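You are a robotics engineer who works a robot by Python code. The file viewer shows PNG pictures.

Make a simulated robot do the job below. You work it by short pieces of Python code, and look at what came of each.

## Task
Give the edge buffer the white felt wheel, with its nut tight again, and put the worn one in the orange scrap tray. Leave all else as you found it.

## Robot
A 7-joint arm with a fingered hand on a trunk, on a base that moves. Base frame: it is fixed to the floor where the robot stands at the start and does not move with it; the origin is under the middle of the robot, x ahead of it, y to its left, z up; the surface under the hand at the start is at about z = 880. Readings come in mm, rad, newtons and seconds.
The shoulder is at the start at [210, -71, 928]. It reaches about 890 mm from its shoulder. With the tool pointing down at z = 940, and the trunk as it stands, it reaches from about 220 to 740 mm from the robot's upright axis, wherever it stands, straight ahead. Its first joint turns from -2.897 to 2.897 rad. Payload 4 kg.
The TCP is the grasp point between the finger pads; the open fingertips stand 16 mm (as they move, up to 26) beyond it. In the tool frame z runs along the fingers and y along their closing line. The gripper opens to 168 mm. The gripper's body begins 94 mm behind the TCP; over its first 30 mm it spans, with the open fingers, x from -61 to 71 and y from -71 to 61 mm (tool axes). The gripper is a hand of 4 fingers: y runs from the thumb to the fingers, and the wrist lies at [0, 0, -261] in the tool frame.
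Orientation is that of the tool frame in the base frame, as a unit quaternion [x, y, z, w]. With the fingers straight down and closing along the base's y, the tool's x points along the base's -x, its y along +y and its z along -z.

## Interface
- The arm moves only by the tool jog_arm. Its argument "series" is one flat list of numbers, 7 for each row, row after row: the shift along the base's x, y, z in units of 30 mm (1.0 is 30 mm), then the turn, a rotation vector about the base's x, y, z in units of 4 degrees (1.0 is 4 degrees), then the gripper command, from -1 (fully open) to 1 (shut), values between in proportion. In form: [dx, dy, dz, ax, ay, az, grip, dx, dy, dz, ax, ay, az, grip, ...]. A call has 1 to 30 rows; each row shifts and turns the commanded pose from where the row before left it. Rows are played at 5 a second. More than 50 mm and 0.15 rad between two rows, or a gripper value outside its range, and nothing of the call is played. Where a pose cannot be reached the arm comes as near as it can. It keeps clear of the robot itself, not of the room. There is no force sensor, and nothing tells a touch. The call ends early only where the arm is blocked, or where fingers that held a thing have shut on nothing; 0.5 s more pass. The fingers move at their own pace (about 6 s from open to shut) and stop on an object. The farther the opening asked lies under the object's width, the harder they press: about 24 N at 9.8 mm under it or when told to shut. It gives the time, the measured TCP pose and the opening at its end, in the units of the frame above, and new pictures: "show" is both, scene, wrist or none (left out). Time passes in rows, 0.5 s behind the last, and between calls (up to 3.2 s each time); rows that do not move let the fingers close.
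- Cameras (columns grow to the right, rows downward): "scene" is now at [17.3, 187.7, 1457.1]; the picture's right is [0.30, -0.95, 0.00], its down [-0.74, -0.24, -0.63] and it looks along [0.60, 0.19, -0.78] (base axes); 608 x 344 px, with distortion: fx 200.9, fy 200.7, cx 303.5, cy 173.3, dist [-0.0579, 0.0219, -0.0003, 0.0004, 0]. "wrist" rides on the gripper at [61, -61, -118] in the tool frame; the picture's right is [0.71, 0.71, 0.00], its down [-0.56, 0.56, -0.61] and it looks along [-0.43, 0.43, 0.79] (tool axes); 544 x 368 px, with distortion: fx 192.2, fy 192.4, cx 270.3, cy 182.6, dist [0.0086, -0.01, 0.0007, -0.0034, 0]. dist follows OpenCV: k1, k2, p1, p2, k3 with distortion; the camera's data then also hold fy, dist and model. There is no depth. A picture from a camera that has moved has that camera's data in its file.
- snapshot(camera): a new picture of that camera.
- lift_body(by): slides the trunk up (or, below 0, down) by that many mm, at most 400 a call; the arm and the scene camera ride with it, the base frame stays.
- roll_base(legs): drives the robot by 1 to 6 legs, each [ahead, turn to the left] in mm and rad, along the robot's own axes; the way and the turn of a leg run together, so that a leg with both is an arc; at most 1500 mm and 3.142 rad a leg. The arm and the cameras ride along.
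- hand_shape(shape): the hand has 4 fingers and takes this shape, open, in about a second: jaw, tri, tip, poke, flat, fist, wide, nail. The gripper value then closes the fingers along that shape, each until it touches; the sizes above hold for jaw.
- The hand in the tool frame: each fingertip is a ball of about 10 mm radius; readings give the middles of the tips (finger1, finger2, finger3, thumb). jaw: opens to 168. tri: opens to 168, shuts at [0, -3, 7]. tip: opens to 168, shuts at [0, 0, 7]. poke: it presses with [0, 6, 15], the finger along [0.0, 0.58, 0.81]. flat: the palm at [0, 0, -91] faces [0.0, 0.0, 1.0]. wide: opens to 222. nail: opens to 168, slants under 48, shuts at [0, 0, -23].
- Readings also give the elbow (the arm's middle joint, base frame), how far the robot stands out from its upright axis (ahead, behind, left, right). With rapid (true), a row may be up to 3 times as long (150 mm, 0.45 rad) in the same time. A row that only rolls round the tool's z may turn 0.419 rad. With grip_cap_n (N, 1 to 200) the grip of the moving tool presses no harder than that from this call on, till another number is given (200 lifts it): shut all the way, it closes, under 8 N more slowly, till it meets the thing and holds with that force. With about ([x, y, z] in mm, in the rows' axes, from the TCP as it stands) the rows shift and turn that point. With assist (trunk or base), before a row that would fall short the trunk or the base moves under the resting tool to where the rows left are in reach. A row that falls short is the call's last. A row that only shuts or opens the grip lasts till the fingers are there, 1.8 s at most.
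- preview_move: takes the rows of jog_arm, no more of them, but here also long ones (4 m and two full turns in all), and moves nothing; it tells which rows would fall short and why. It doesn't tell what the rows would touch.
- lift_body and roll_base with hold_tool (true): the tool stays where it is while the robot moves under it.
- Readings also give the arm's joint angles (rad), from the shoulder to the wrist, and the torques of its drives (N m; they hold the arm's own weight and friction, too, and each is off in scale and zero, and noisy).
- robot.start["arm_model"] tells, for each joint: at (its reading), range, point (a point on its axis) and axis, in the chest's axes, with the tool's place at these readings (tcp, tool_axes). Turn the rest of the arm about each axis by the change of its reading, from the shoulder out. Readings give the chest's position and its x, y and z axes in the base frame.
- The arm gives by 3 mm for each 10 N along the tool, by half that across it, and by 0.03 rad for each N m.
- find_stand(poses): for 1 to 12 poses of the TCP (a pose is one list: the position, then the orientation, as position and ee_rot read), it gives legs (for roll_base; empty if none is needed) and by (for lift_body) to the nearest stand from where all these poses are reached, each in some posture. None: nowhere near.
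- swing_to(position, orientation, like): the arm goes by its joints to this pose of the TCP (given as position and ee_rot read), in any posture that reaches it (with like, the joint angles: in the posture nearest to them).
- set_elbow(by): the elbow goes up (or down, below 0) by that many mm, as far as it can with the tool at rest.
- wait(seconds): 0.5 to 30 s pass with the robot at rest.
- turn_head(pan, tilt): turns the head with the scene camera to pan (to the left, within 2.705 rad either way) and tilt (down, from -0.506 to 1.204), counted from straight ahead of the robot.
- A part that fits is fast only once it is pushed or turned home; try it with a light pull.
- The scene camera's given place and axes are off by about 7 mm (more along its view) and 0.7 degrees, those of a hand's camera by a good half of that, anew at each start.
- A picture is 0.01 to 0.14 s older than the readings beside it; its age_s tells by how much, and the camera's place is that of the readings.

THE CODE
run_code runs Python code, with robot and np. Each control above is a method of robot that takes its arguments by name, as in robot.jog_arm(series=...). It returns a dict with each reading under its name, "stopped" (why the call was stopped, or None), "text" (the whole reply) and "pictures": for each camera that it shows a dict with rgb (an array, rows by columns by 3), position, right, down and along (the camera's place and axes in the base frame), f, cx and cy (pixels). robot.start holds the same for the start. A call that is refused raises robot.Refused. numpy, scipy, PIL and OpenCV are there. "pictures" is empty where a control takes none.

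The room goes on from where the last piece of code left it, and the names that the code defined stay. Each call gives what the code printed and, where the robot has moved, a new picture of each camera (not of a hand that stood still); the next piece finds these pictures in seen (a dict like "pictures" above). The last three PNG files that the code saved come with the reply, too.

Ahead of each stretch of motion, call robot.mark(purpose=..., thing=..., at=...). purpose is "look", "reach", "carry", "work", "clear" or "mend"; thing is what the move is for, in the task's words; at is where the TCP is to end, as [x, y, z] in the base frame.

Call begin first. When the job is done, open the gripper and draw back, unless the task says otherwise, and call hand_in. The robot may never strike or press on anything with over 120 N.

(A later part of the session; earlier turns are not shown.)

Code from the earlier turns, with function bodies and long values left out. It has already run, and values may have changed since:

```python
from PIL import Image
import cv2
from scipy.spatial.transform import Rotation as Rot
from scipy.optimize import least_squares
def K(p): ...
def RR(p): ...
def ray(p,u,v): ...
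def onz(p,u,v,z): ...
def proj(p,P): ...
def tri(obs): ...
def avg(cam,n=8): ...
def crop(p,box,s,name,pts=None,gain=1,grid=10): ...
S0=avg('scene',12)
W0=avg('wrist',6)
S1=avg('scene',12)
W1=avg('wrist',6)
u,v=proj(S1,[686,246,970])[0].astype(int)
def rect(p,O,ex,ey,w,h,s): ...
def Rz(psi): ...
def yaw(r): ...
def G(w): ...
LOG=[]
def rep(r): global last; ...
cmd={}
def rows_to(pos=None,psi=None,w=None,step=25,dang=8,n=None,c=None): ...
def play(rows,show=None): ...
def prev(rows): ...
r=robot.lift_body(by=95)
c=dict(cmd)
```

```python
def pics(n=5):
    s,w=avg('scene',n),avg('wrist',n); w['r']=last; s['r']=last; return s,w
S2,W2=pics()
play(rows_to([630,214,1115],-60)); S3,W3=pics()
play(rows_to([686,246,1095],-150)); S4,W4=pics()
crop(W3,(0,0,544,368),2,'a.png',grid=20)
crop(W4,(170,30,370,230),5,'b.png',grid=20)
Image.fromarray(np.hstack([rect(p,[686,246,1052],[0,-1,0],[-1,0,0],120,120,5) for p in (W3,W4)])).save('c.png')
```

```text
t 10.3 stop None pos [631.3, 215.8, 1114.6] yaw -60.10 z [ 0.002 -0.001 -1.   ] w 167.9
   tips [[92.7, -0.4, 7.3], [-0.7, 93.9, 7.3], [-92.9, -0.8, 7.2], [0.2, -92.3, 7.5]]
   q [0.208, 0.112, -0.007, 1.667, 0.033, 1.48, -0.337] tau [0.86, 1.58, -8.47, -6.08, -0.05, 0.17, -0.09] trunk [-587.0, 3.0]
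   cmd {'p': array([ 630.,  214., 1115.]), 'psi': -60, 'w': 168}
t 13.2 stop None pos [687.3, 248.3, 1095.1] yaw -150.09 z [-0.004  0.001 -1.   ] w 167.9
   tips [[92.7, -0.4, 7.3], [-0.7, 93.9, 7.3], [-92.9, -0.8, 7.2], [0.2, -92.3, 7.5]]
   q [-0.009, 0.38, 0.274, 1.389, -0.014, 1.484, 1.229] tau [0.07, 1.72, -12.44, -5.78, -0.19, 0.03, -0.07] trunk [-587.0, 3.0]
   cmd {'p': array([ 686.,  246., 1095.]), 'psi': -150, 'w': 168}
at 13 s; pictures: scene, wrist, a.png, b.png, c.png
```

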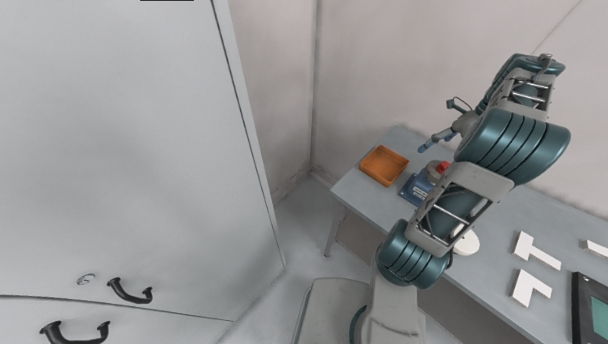

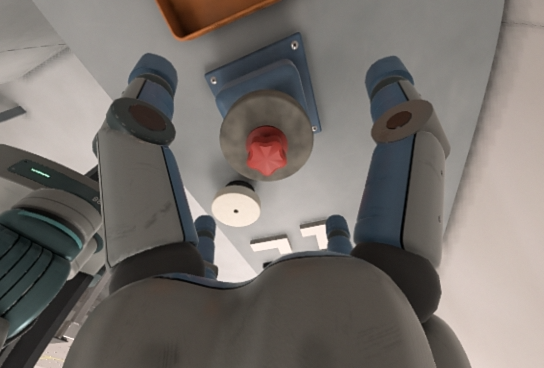

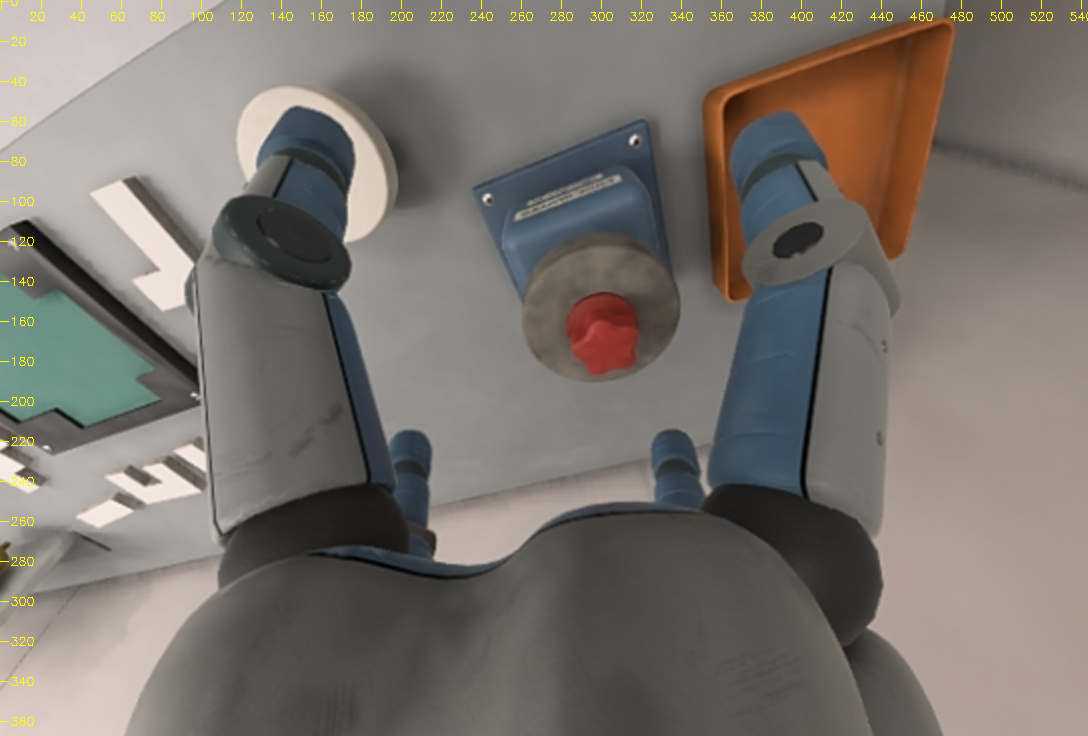

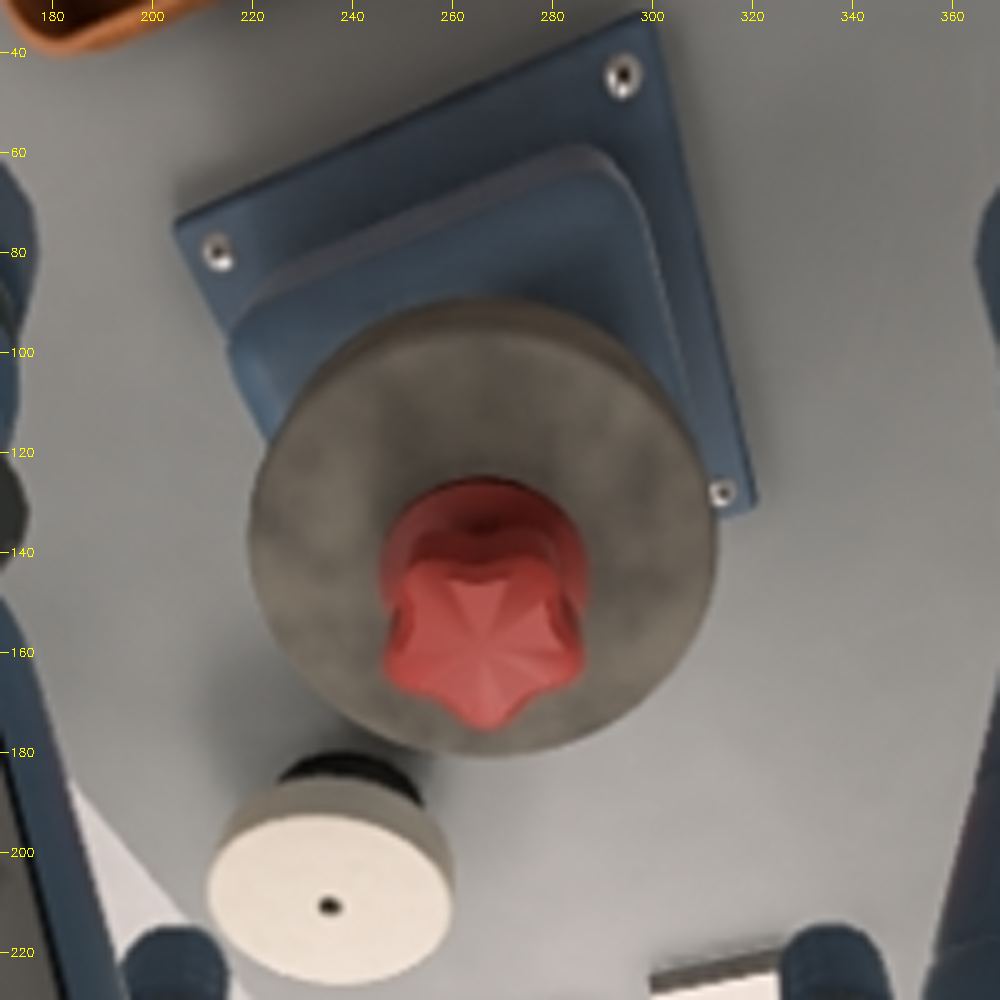

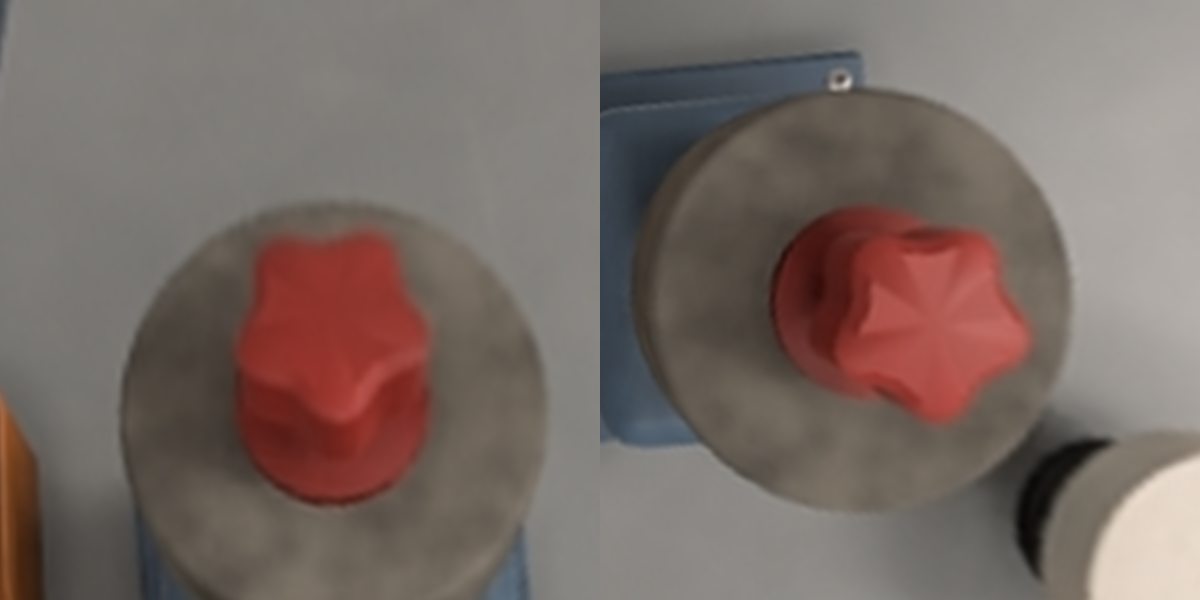

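```python
def tiles(items,name,h=10,s=14,cols=4):
    ims=[]
    for p,u,v in items:
        u0,v0=int(round(u)),int(round(v))
        crop(p,(u0-h,v0-h,u0+h,v0+h),s,'/tmp/t.png',pts=[(u,v)],grid=5); ims.append(np.array(Image.open('/tmp/t.png')))
    while len(ims)%cols: ims.append(np.zeros_like(ims[0]))
    Image.fromarray(np.vstack([np.hstack(ims[i:i+cols]) for i in range(0,len(ims),cols)])).save(name)
def dark(p,u,v,h=7):
    for it in range(2):
        u0,v0=int(round(u)),int(round(v)); g=p['rgb'][v0-h:v0+h+1,u0-h:u0+h+1,0]
        yy,xx=np.mgrid[-h:h+1,-h:h+1]; m=(xx**2+yy**2<=h*h)
        bg=np.percentile(g[m],85); w=np.clip((bg-g-10)/(0.6*(bg-g[m].min())),0,1)*m
        u,v=u0+(w*xx).sum()/w.sum(),v0+(w*yy).sum()/w.sum()
    return u,v
H=[(W0,*dark(W0,319.5,228,4)),(W1,*dark(W1,188,82,8)),(W2,*dark(W2,209,69)),(W4,*dark(W4,235.5,210.5,5))]
print([h[1:] for h in H],tri(H))
FL=[(W1,231.6,206.3),(W2,237,177.5),(W3,316.8,70),(W4,213,79.8)]
FR=[(W1,196.6,154.2),(W2,211,131),(W3,243.3,99.3)]
N=[(W3,301,173),(W4,266.3,158.6)]
tiles(H+FL+FR+N,'a.png')
print(tri(FL),tri(FR),tri(N),sep='\n')
```

```text
[(np.float64(319.6041662569569), np.float64(227.87532203189838)), (np.float64(188.1026829638214), np.float64(81.95290132650958)), (np.float64(209.33104552113286), np.float64(69.01723545475919)), (np.float64(235.52248856726467), np.float64(210.80499020051258))] (array([567.434,  68.685, 936.371]), [array([ 0.386, -0.171]), array([ 0.499, -0.44 ]), array([0.613, 0.965]), array([0.973, 0.458])])
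(array([613.717, 295.72 , 890.304]), [array([ 0.623, -0.748]), array([1.243, 0.771]), array([0.901, 1.611]), array([1.615, 1.796])])
(array([623.07 , 169.67 , 895.084]), [array([ 0.783, -0.229]), array([0.416, 0.271]), array([-0.191,  1.246])])
(array([ 681.301,  237.872, 1049.506]), [array([-0.,  0.]), array([-0.   , -0.001])])
at 13 s; pictures: t.png, a.png
```

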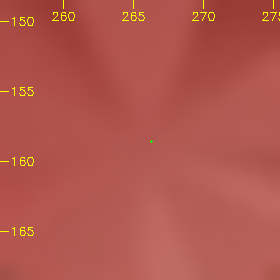

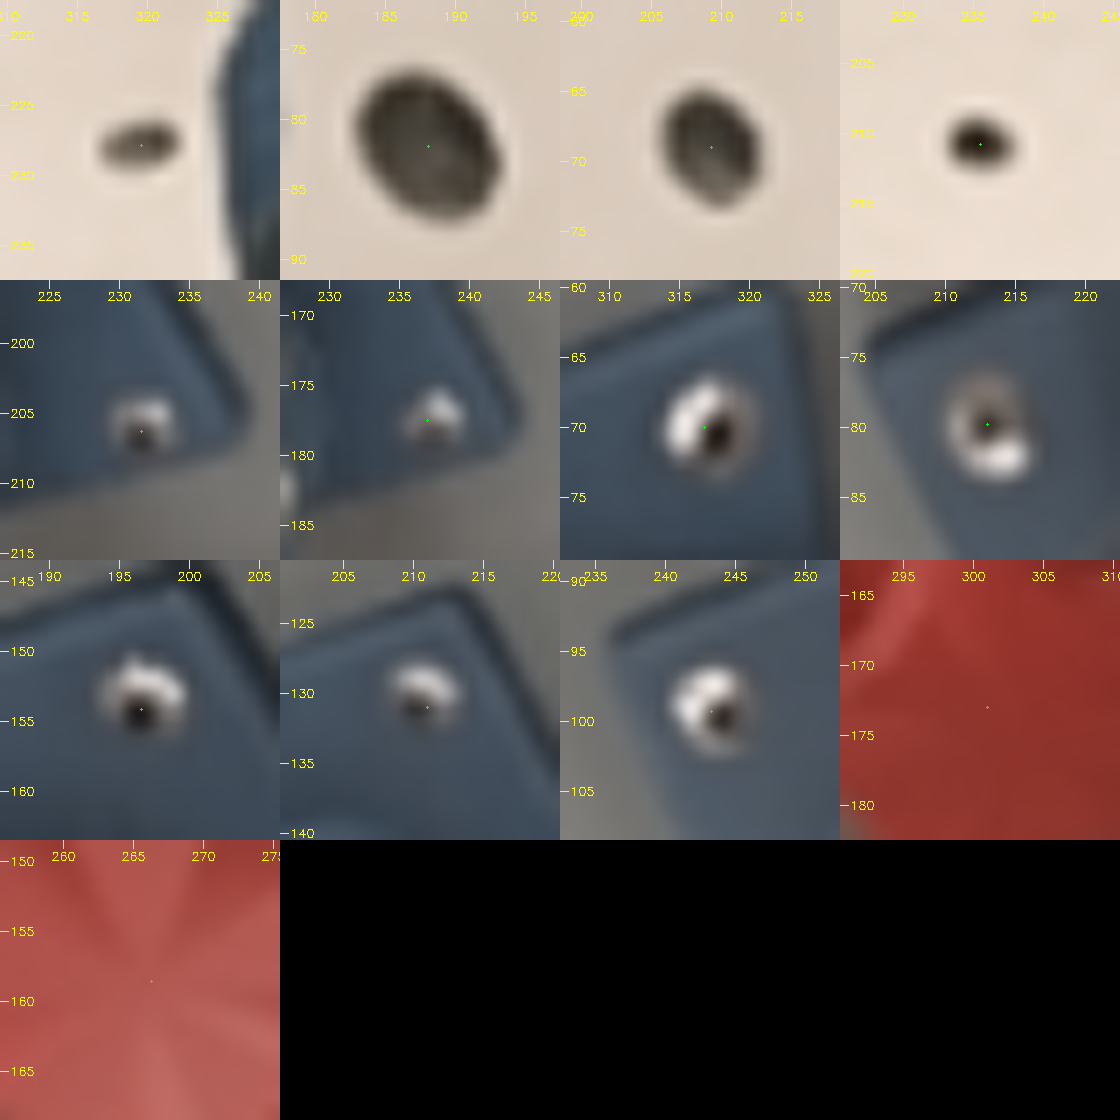

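```python
from scipy.ndimage import map_coordinates, gaussian_filter1d
def camc(p,x,e=None):
    # x: mount offset in camera axes (3 mm, 3 deg); e: per-view noise in base axes
    R0=RR(p); q=dict(p); pos=np.array(p['position'],float)+R0.T@x[:3]
    R1=Rot.from_rotvec(np.radians(x[3:6])).as_matrix()@R0
    if e is not None:
        pos=pos+e[:3]; R1=R1@Rot.from_rotvec(np.radians(e[3:6])).as_matrix()
    q['position']=pos; q['right'],q['down'],q['along']=R1; return q
def rays(p,uv):
    x=cv2.undistortPointsIter(np.array(uv,float).reshape(-1,1,2),K(p),np.array(p['dist'],float),None,None,(3,30,1e-9))[:,0]
    return np.c_[x,np.ones(len(x))]@RR(p)
def onzs(p,uv,z):
    d=rays(p,uv); o=np.array(p['position'],float); return o+d*((z-o[2])/d[:,2])[:,None]
def circ(c,r,angs):
    a=np.radians(angs); return np.array(c,float)+r*np.c_[np.cos(a),np.sin(a),0*a]
def edges(p,c,r,angs,win=4,minmag=4):
    A=proj(p,circ(c,r,angs)); T=proj(p,circ(c,r,np.array(angs)+1))-A; T/=np.linalg.norm(T,axis=1)[:,None]; Nn=np.c_[T[:,1],-T[:,0]]
    out=[]; s=np.arange(-win,win+.01,.1)
    for a,n in zip(A,Nn):
        P=a+s[:,None]*n
        v=np.array([map_coordinates(p['rgb'][...,k].astype(float),[P[:,1],P[:,0]],order=1) for k in range(3)])
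        g=np.linalg.norm(gaussian_filter1d(v,6,order=1,axis=1,mode='nearest'),axis=0)*10; i=g.argmax()
        if 3<i<len(s)-4 and g[i]>minmag: out.append(P[i])
    return np.array(out)
def az(p,c): d=np.array(c)[:2]-np.array(p['position'])[:2]; return np.degrees(np.arctan2(d[1],d[0]))
def fitc(p,E,z,r=None):
    P=onzs(p,E,z)[:,:2]; m=P.mean(0)
    A=np.c_[2*P,np.ones(len(P))]; s=np.linalg.lstsq(A,(P**2).sum(1),rcond=None)[0]; r0=np.sqrt(s[2]+s[0]**2+s[1]**2)
    f=least_squares(lambda x:np.linalg.norm(P-x[:2],axis=1)-(x[2] if r is None else r),[s[0],s[1],r0],loss='soft_l1',f_scale=.2)
    return f.x,float(np.median(abs(f.fun)))
CE=[]
for nm,p in (('a',W3),('b',W4)):
    a=az(p,[681,238]); E1=edges(p,[681,238,1021],50,np.arange(a-95,a+96,5.)); E2=edges(p,[681,238,1021],22.5,np.arange(a+125,a+236,5.),3)
    print(fitc(p,E1,1021),fitc(p,E2,1021)); CE.append((p,E1))
    u,v=proj(p,[681,238,1025])[0].astype(int); crop(p,(u-55,v-55,u+55,v+55),8,nm+'.png',pts=np.vstack([E1,E2]))
FL=[(W1,231.6,206.8),(W2,237.4,178.4),(W3,317.6,70.5),(W4,213.1,79.8)]
FR=[(W1,196.5,154.4),(W2,210.3,131.1),(W3,243.9,99.7)]
def BA(points,circles,pw=.25):
    views=[]
    for o in points:
        for p,*_ in o:
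            if not any(p is v for v in views): views.append(p)
    for c0,o in circles:
        for p,_ in o:
            if not any(p is v for v in views): views.append(p)
    ix=lambda p:[i for i,v in enumerate(views) if v is p][0]
    nv=len(views); x0=np.r_[np.zeros(6+6*nv),np.ravel([tri(o)[0] for o in points]),np.ravel([c for c,_ in circles])]
    def f(x):
        E=x[6:6+6*nv].reshape(nv,6); cs=[camc(v,x[:6],e) for v,e in zip(views,E)]
        res=[x[:3]/2.5,x[3:6]/.3]
        for v,e in zip(views,E):
            k=3 if (v is W0) else 1.5 if v is W1 else 1; res+=[e[:3]/(.4*k),e[3:]/(.1*k)]
        i=6+6*nv
        for o in points:
            for p,u,v in o: res.append((proj(cs[ix(p)],x[i:i+3])[0]-[u,v])/pw)
            i+=3
        for c0,o in circles:
            for p,Ee in o:
                P=onzs(cs[ix(p)],Ee,x[i+2]); res.append((np.linalg.norm(P[:,:2]-x[i:i+2],axis=1)-x[i+3])/.4)
            i+=4
        return np.concatenate(res)
    s=least_squares(f,x0,loss='soft_l1'); sd=np.sqrt(np.diag(np.linalg.pinv(s.jac.T@s.jac))); i=6+6*nv
    print('mount',s.x[:6],sd[:6],'cost',s.cost,len(s.fun)); print(s.x[6:i].reshape(-1,6))
    for o in points: print('pt',s.x[i:i+3],sd[i:i+3]); i+=3
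    for o in circles: print('circ',s.x[i:i+4],sd[i:i+4]); i+=4
    return s.x[:6]
WE=[]
for p,angs in ((W2,np.arange(0,360,6.)),(W4,np.arange(0,360,6.))):
    E=edges(p,[567.5,68.7,936],50,angs,2.5); print(fitc(p,E,936)); WE.append((p,E))
MX=BA([H,FL,FR,N],[([681,238,1021,50],CE),([567.5,68.7,936,50],WE)])
```

```text
(array([682.94 , 239.6  ,  50.138]), 0.1285686150415728) (array([684.481, 239.701,  23.185]), 0.09758518546690453)
(array([681.018, 239.343,  50.728]), 0.1455370183633491) (array([682.139, 239.675,  20.95 ]), 0.19744127762830033)
(array([567.096,  67.14 ,  49.668]), 0.21323295678979193)
(array([565.956,  70.273,  49.187]), 0.17067961761239658)
mount [-1.119  0.153  0.125  0.23  -0.329 -0.244] [0.996 1.733 2.064 0.13  0.213 0.238] cost 71.07716036131183 260
[[-0.454  0.061 -0.181  0.037 -0.147 -0.148]
 [-0.173 -0.278 -0.167  0.109 -0.073  0.023]
 [ 0.223  0.054 -0.234  0.006 -0.006 -0.033]
 [-0.077 -0.075  0.047  0.064 -0.051  0.098]
 [ 0.002  0.132  0.313 -0.026  0.032 -0.035]]
pt [566.381  69.151 938.187] [0.719 0.755 3.088]
pt [613.835 296.711 892.78 ] [0.874 0.876 3.361]
pt [625.185 171.827 891.743] [0.718 0.618 3.36 ]
pt [ 681.156  238.113 1052.268] [0.65  0.621 2.781]
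circ [ 681.413  240.115 1026.618   49.185] [0.65  0.634 2.846 0.364]
circ [565.827  68.869 937.387  49.284] [0.693 0.747 3.082 0.263]
at 13 s; pictures: a.png, b.png
```

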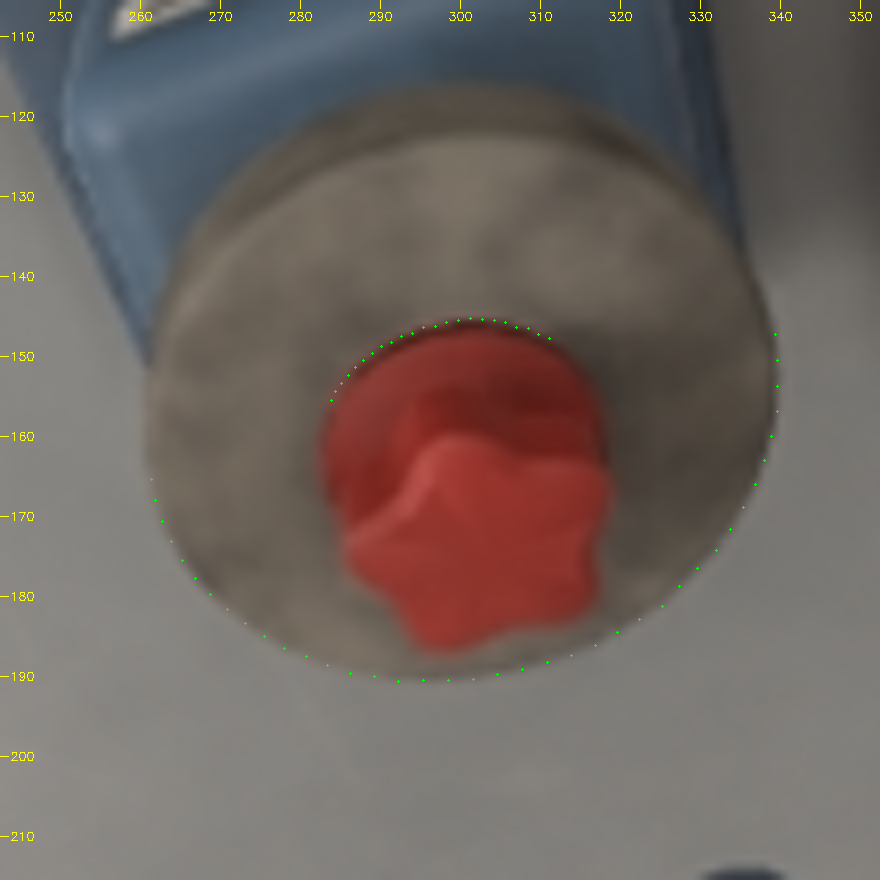

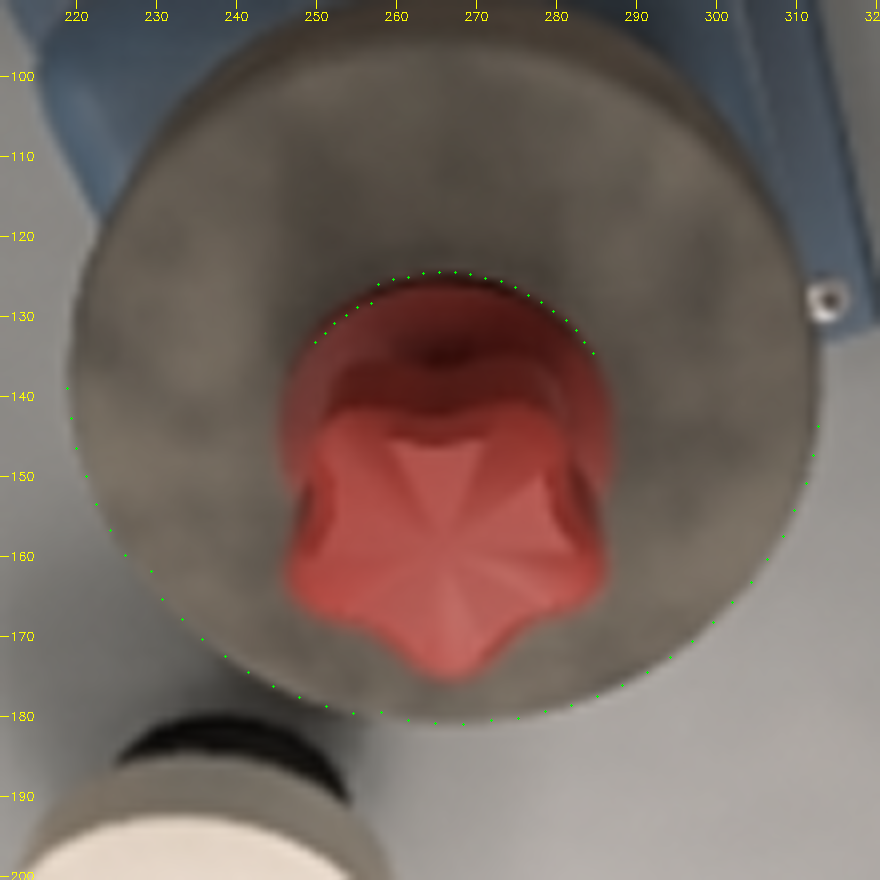

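```python
cmd['p']=cmd['p']+[1.3,1.9,0]
robot.mark(purpose='reach',thing='nut of the edge buffer',at=[681.4,239.5,1051])
play(rows_to([681.4,239.5,1075],-200,70)+rows_to([681.4,239.5,1051],-236.5,70))
S5,W5=pics()
crop(W5,(140,60,400,290),4,'a.png',grid=20)
crop(S5,(390,110,500,220),9,'b.png')
```

```text
t 16.0 stop None pos [682.2, 239.2, 1050.5] yaw 123.28 z [ 0.003  0.001 -1.   ] w 69.5
   tips [[44.1, 0.1, 7.2], [0.0, 44.7, 6.9], [-43.5, 0.6, 6.8], [0.0, -43.9, 7.3]]
   q [-0.194, 0.648, 0.311, 1.489, -0.003, 1.342, 2.646] tau [0.03, 1.92, -12.6, -5.93, -0.02, -0.06, -0.12] trunk [-587.0, 3.0]
   cmd {'p': array([ 681.4,  239.5, 1051. ]), 'psi': -236.5, 'w': 70}
at 16 s; pictures: scene, wrist, a.png, b.png
```

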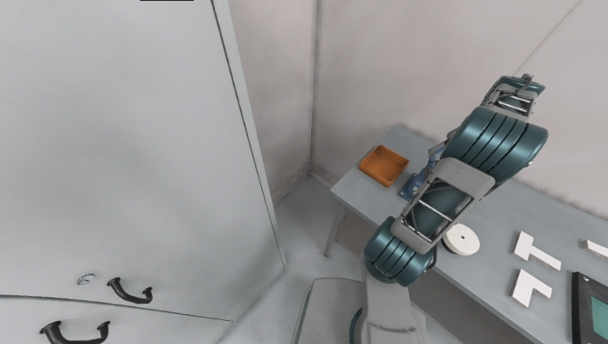

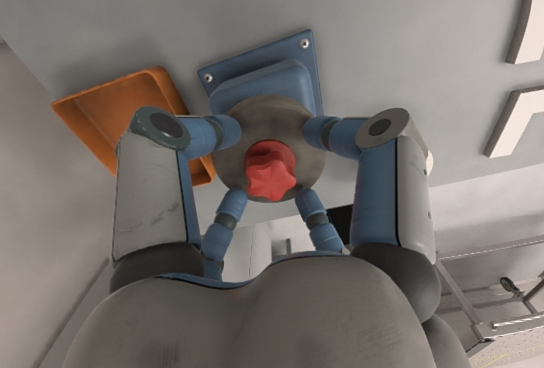

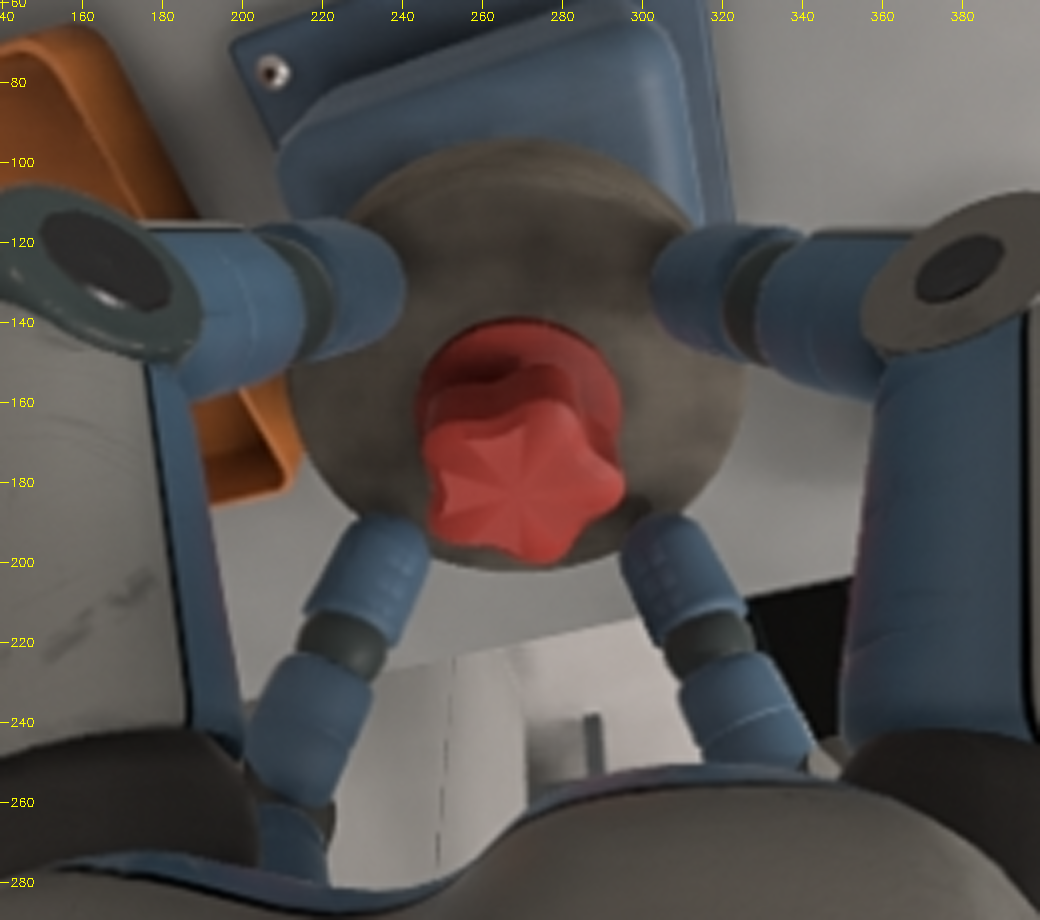

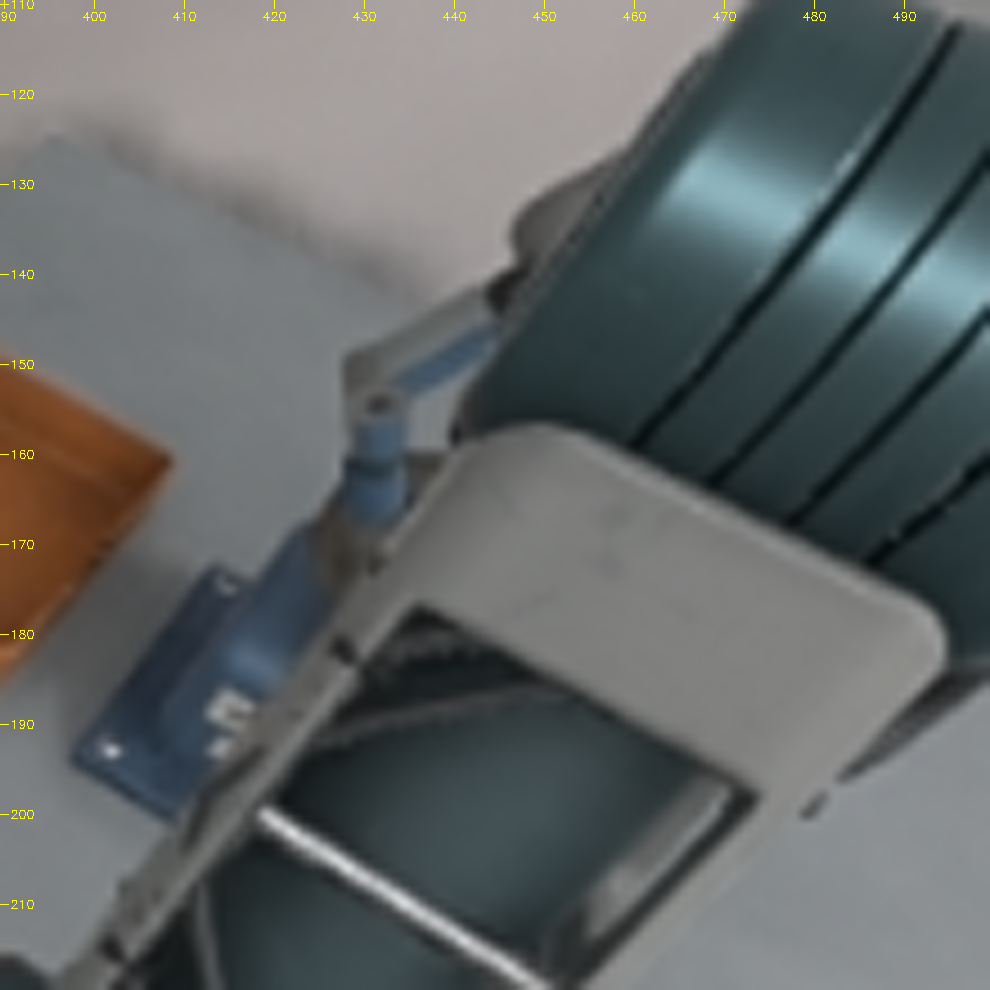

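```python
BL=[(W4,294.0,44.6),(W5,207.0,77.7)]
BRr=[(W4,314.0,128.0),(W5,305.3,44.0)]
N=[(W3,301.7,173.3),(W4,266.3,159.6),(W5,269.7,182.3)]
tiles(BL+BRr,'a.png')
a=az(W5,[681,239]); E5=edges(W5,[681.4,239.5,1023],50,np.r_[np.arange(a-25,a+26,4.),np.arange(a+55,a+95,4.),np.arange(a-95,a-55,4.)],3)
CE=CE[:2]+[(W5,E5)]
MX=BA([H,FL,FR,N,BL,BRr],[([681,238,1021,50],CE),([567.5,68.7,936,50],WE)])
def tipsw(r): return np.array(r['position'])+Rot.from_quat(r['ee_rot']).apply(np.array(r['fingertips']))
p=camc(W5,MX)
crop(W5,(190,90,350,230),7,'b.png',pts=np.vstack([E5,proj(p,tipsw(last)),proj(p,circ([681.4,239.5,1051],20,np.arange(0,360,10.))),proj(p,circ([681.4,239.5,1024],22,np.arange(0,360,10.))),[N[2][1:]]]))
Image.fromarray(np.hstack([rect(camc(p,MX),[681.4,239.5,1051],[0,-1,0],[-1,0,0],50,50,8) for p in (W3,W4,W5)])).save('c.png')
```

```text
mount [-0.803  0.011  0.043  0.247 -0.299 -0.209] [0.727 1.653 2.029 0.126 0.175 0.203] cost 85.42004558832863 309
[[-0.443  0.002 -0.248  0.073 -0.157 -0.133]
 [-0.187 -0.232 -0.251  0.135 -0.085  0.038]
 [ 0.162  0.058 -0.273  0.013 -0.024 -0.018]
 [-0.118  0.058 -0.055  0.074 -0.007  0.162]
 [ 0.104  0.053  0.248 -0.015  0.012 -0.006]
 [-0.011 -0.073  0.23  -0.057 -0.034 -0.084]]
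pt [566.271  69.069 937.824] [0.682 0.713 2.91 ]
pt [613.9   296.831 892.228] [0.671 0.632 3.193]
pt [625.075 171.733 891.613] [0.674 0.562 3.162]
pt [ 680.774  239.061 1054.627] [0.661 0.478 2.741]
pt [738.457 307.977 893.673] [0.821 0.871 3.79 ]
pt [748.912 182.011 890.348] [0.85  1.02  4.552]
circ [ 681.58   240.074 1026.215   49.213] [0.415 0.414 2.752 0.324]
circ [565.694  68.809 936.993  49.349] [0.651 0.709 2.883 0.203]
at 16 s; pictures: a.png, b.png, c.png
```

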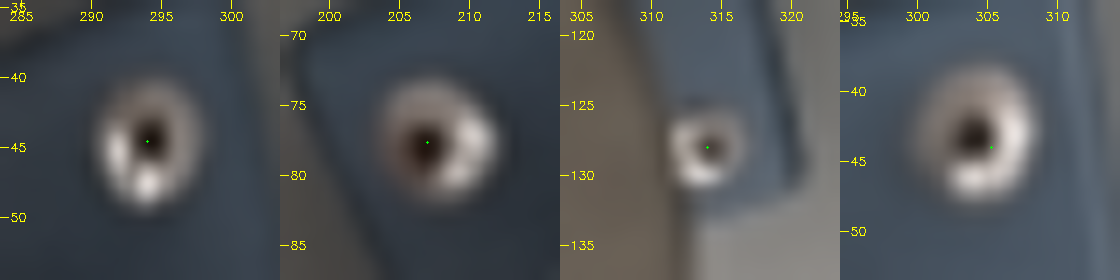

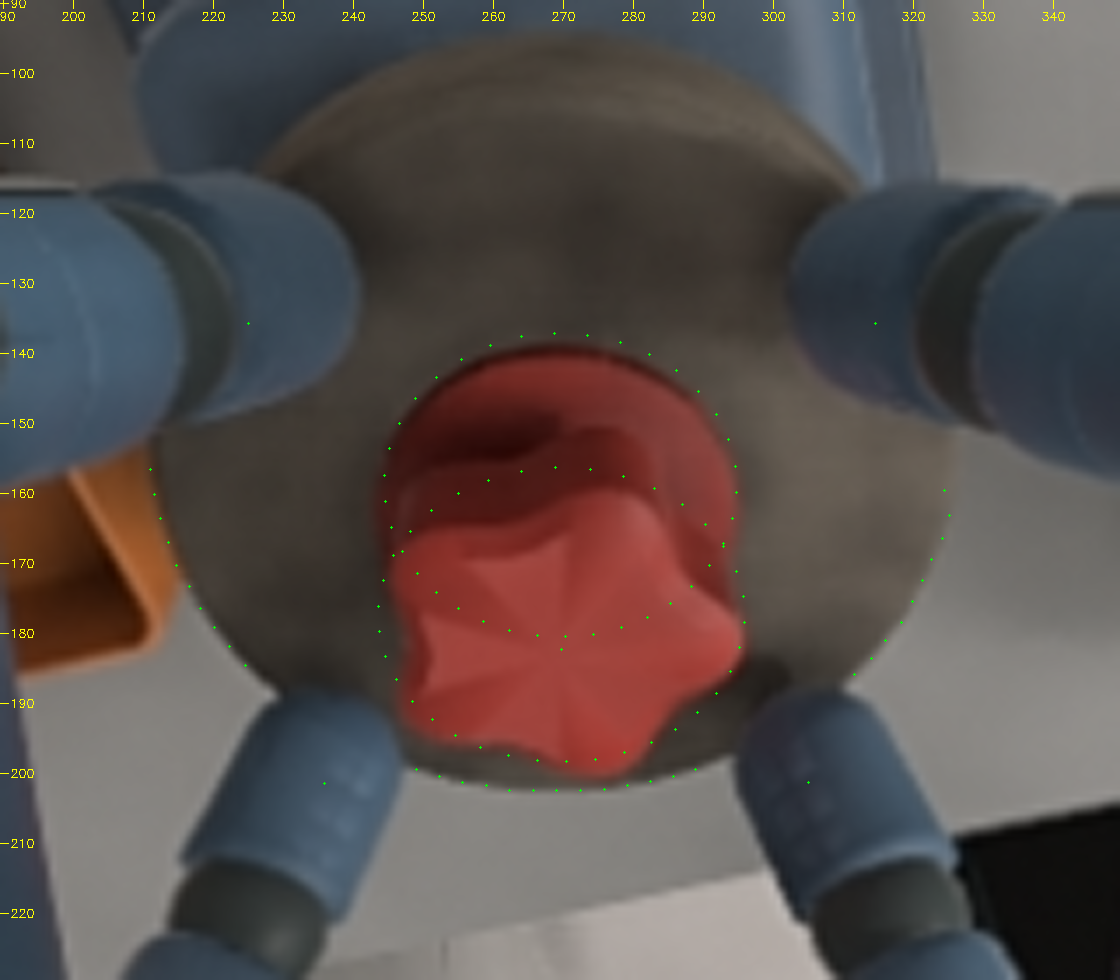

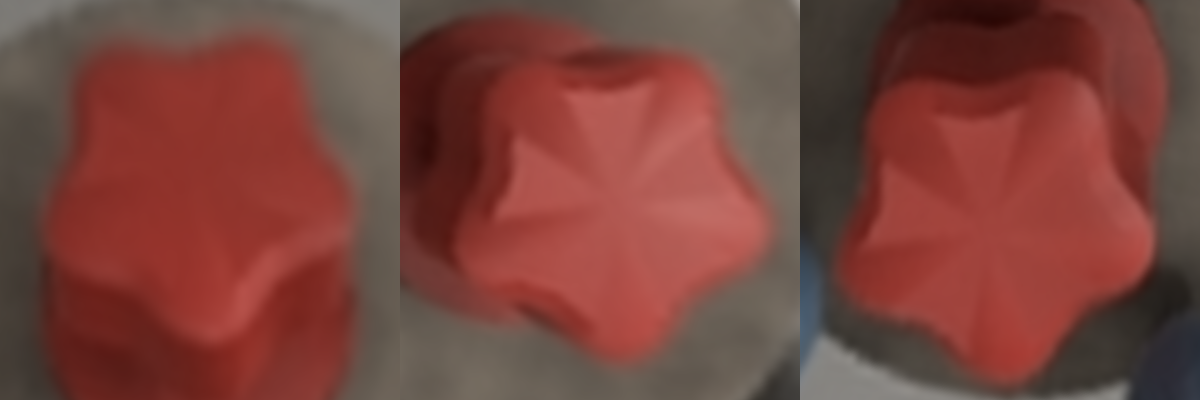

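```python
BL=[(W4,294.2,44.5),(W5,206.9,77.9)]; BRr=[(W4,314.2,128.0),(W5,304.1,43.3)]
play(rows_to([681.3,239.8,1054.3],w=0)+rows_to(n=9))
S6,W6=pics()
print(tipsw(last))
crop(W6,(190,90,350,230),7,'a.png')
```

```text
t 18.1 stop None pos [681.5, 239.7, 1053.0] yaw 123.54 z [-0.002  0.001 -1.   ] w 33.6
   tips [[24.1, -0.3, 6.4], [-0.2, 24.2, 5.5], [-26.5, 0.0, 5.6], [-0.6, -24.9, 5.8]]
   q [-0.194, 0.646, 0.307, 1.484, -0.005, 1.351, 2.646] tau [0.62, 2.09, -13.42, -6.27, -0.12, 0.08, -0.04] trunk [-587.0, 3.0]
   cmd {'p': array([ 681.3,  239.8, 1054.3]), 'psi': -236.5, 'w': 0}
[[ 695.054  219.784 1046.557]
 [ 661.209  226.502 1047.523]
 [ 666.849  261.793 1047.447]
 [ 701.913  253.963 1047.178]]
at 18 s; pictures: scene, wrist, a.png
```

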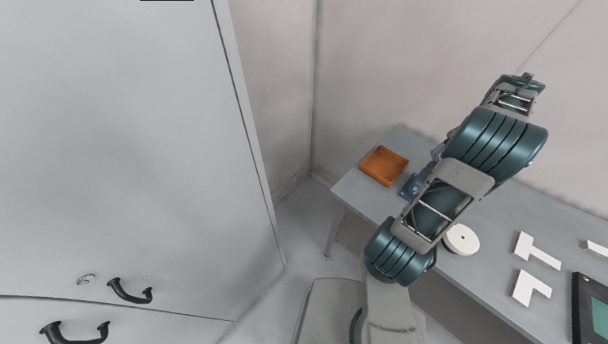

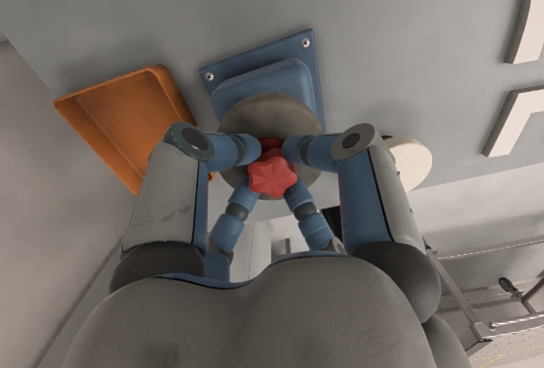

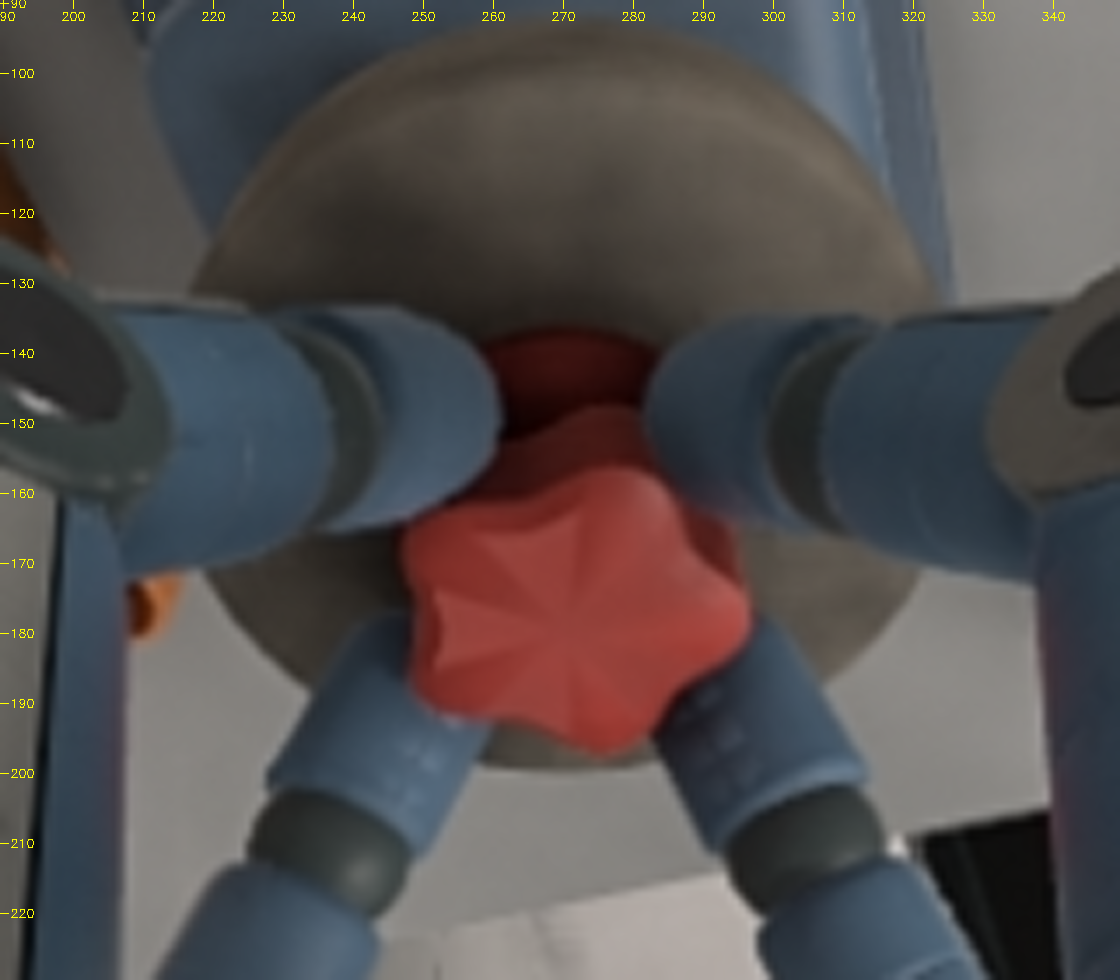

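```python
robot.mark(purpose='work',thing='nut of the edge buffer',at=[681.3,239.8,1054.3])
play(rows_to(psi=-233.5,n=1))
play(rows_to(psi=-212.5,n=3))
S7,W7=pics()
print(tipsw(last))
crop(W7,(190,90,350,230),7,'a.png')
Image.fromarray(np.hstack([rect(camc(p,MX),[681.4,239.5,1026],[0,-1,0],[-1,0,0],110,110,5) for p in (W6,W7)])).save('c.png')
```

```text
t 18.8 stop None pos [681.7, 239.7, 1052.8] yaw 125.90 z [ 0.  0. -1.] w 33.6
   tips [[24.1, -0.3, 6.4], [-0.2, 24.2, 5.5], [-26.5, 0.0, 5.6], [-0.6, -24.9, 5.8]]
   q [-0.187, 0.639, 0.309, 1.482, -0.009, 1.353, 2.609] tau [1.63, 2.3, -12.41, -6.97, -0.2, -0.33, -0.35] trunk [-587.0, 3.0]
   cmd {'p': array([ 681.3,  239.8, 1054.3]), 'psi': -233.5, 'w': 0}
t 19.9 stop None pos [681.8, 240.0, 1052.9] yaw 147.48 z [-0.003  0.003 -1.   ] w 33.6
   tips [[24.1, -0.3, 6.4], [-0.2, 24.2, 5.5], [-26.5, 0.0, 5.6], [-0.6, -24.9, 5.8]]
   q [-0.148, 0.588, 0.293, 1.501, -0.012, 1.347, 2.248] tau [2.85, 2.8, -12.76, -5.89, 0.15, 0.04, -0.21] trunk [-587.0, 3.0]
   cmd {'p': array([ 681.3,  239.8, 1054.3]), 'psi': -212.5, 'w': 0}
[[ 702.261  227.316 1046.394]
 [ 668.603  219.719 1047.382]
 [ 659.437  254.263 1047.417]
 [ 694.661  261.336 1047.123]]
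at 20 s; pictures: scene, wrist, a.png, c.png
```

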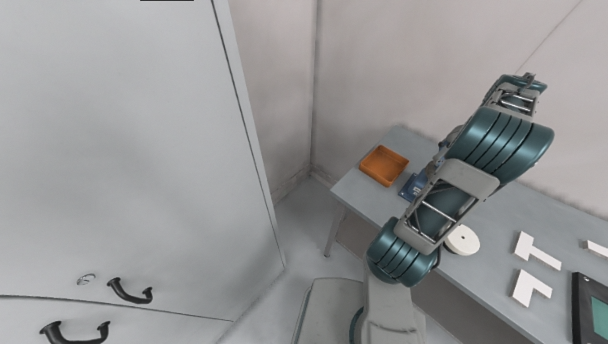

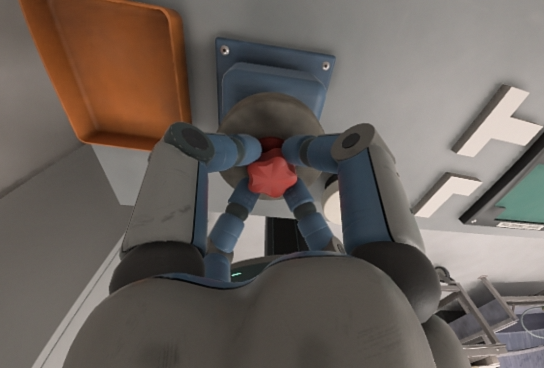

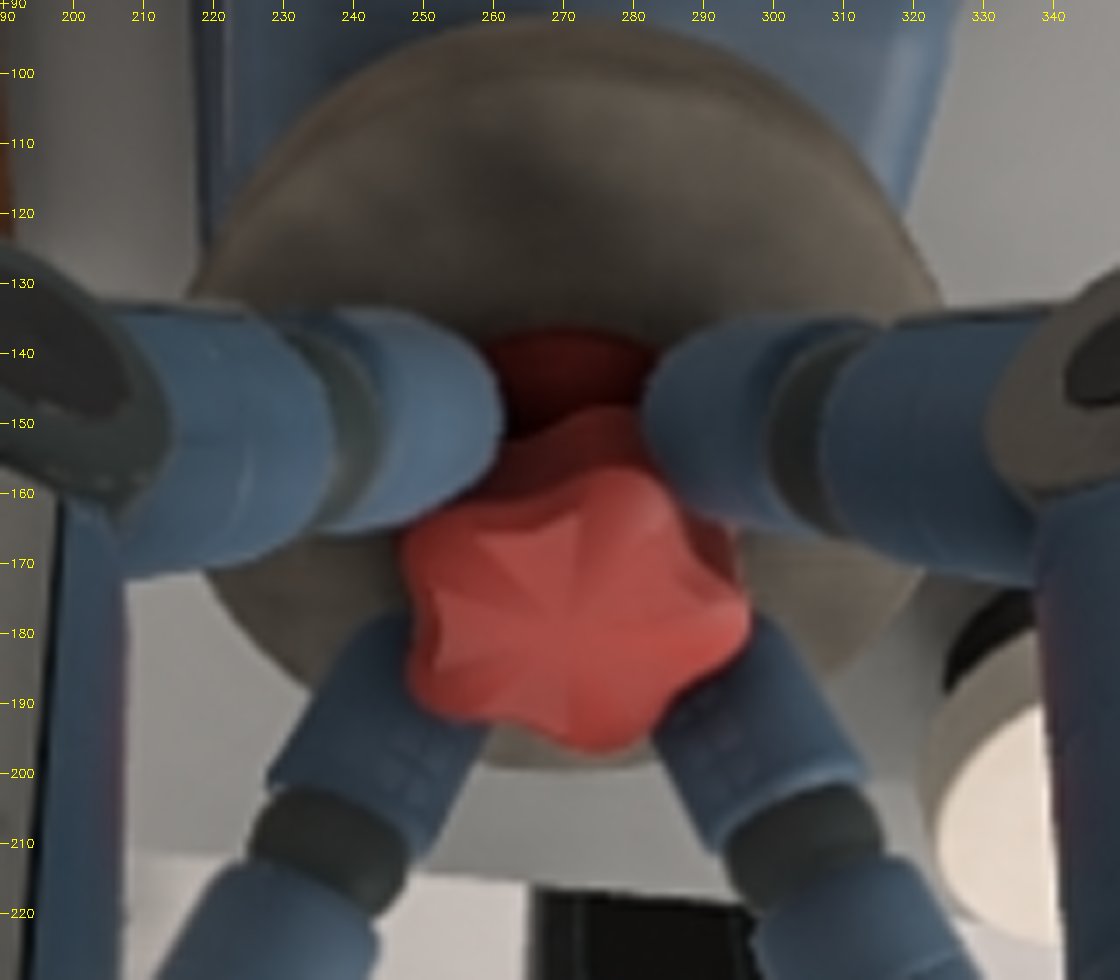

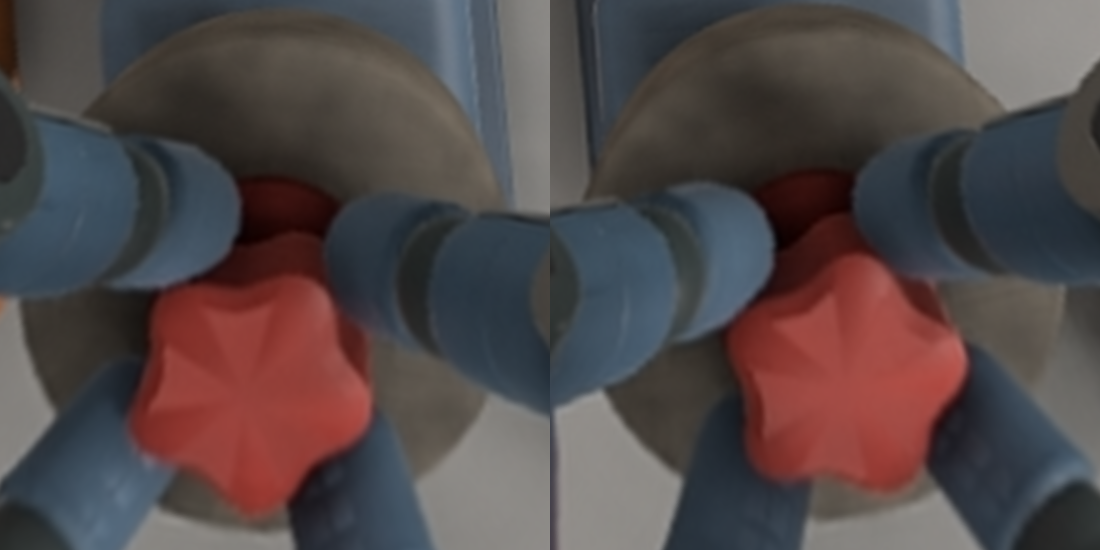

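```python
def turn(psi,dz=0,w=None):
    # one short row carries the rise, the rest are pure rolls
    a=psi-cmd['psi']; rows=[]
    if dz: rows+=rows_to(cmd['p']+[0,0,dz],cmd['psi']+np.sign(a)*min(8,abs(a)),w,n=1)
    if abs(psi-cmd['psi'])>1e-6: rows+=rows_to(psi=psi,w=w,dang=18)
    return rows
U=[]
for ps in (-116.5,-20.5):
    play(turn(ps,0.4)); U.append(avg('wrist',4)); U[-1]['r']=last
def row_of(ps,name,box=(215,115,325,215),s=5):
    ims=[]
    for p in ps:
        crop(p,box,s,'/tmp/t.bmp'); ims.append(np.array(Image.open('/tmp/t.bmp')))
    Image.fromarray(np.hstack(ims)).save(name)
row_of([W7]+U,'a.png',(205,85,335,215),4)
```

```text
t 21.6 stop None pos [680.5, 240.9, 1054.1] yaw -116.15 z [ 0.  0. -1.] w 33.6
   tips [[24.1, -0.3, 6.4], [-0.2, 24.2, 5.5], [-26.5, 0.0, 5.6], [-0.6, -24.9, 5.8]]
   q [0.044, 0.316, 0.234, 1.581, -0.003, 1.325, 0.641] tau [4.03, 3.92, -11.87, -5.72, 0.51, 0.28, -0.13] trunk [-587.0, 3.0]
   cmd {'p': array([ 681.3,  239.8, 1054.7]), 'psi': -116.5, 'w': 0}
t 23.4 stop None pos [680.2, 240.5, 1054.1] yaw -20.39 z [-0.002  0.    -1.   ] w 34.3
   tips [[24.1, -0.3, 6.4], [-0.2, 24.2, 5.5], [-26.5, 0.0, 5.6], [-0.6, -24.9, 5.8]]
   q [0.267, 0.0, 0.215, 1.607, -0.009, 1.323, -0.934] tau [3.29, 3.68, -11.65, -7.22, 0.62, -1.01, -0.05] trunk [-587.0, 3.0]
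   cmd {'p': array([ 681.3,  239.8, 1055.1]), 'psi': -20.5, 'w': 0}
at 23 s; pictures: scene, wrist, a.png
```

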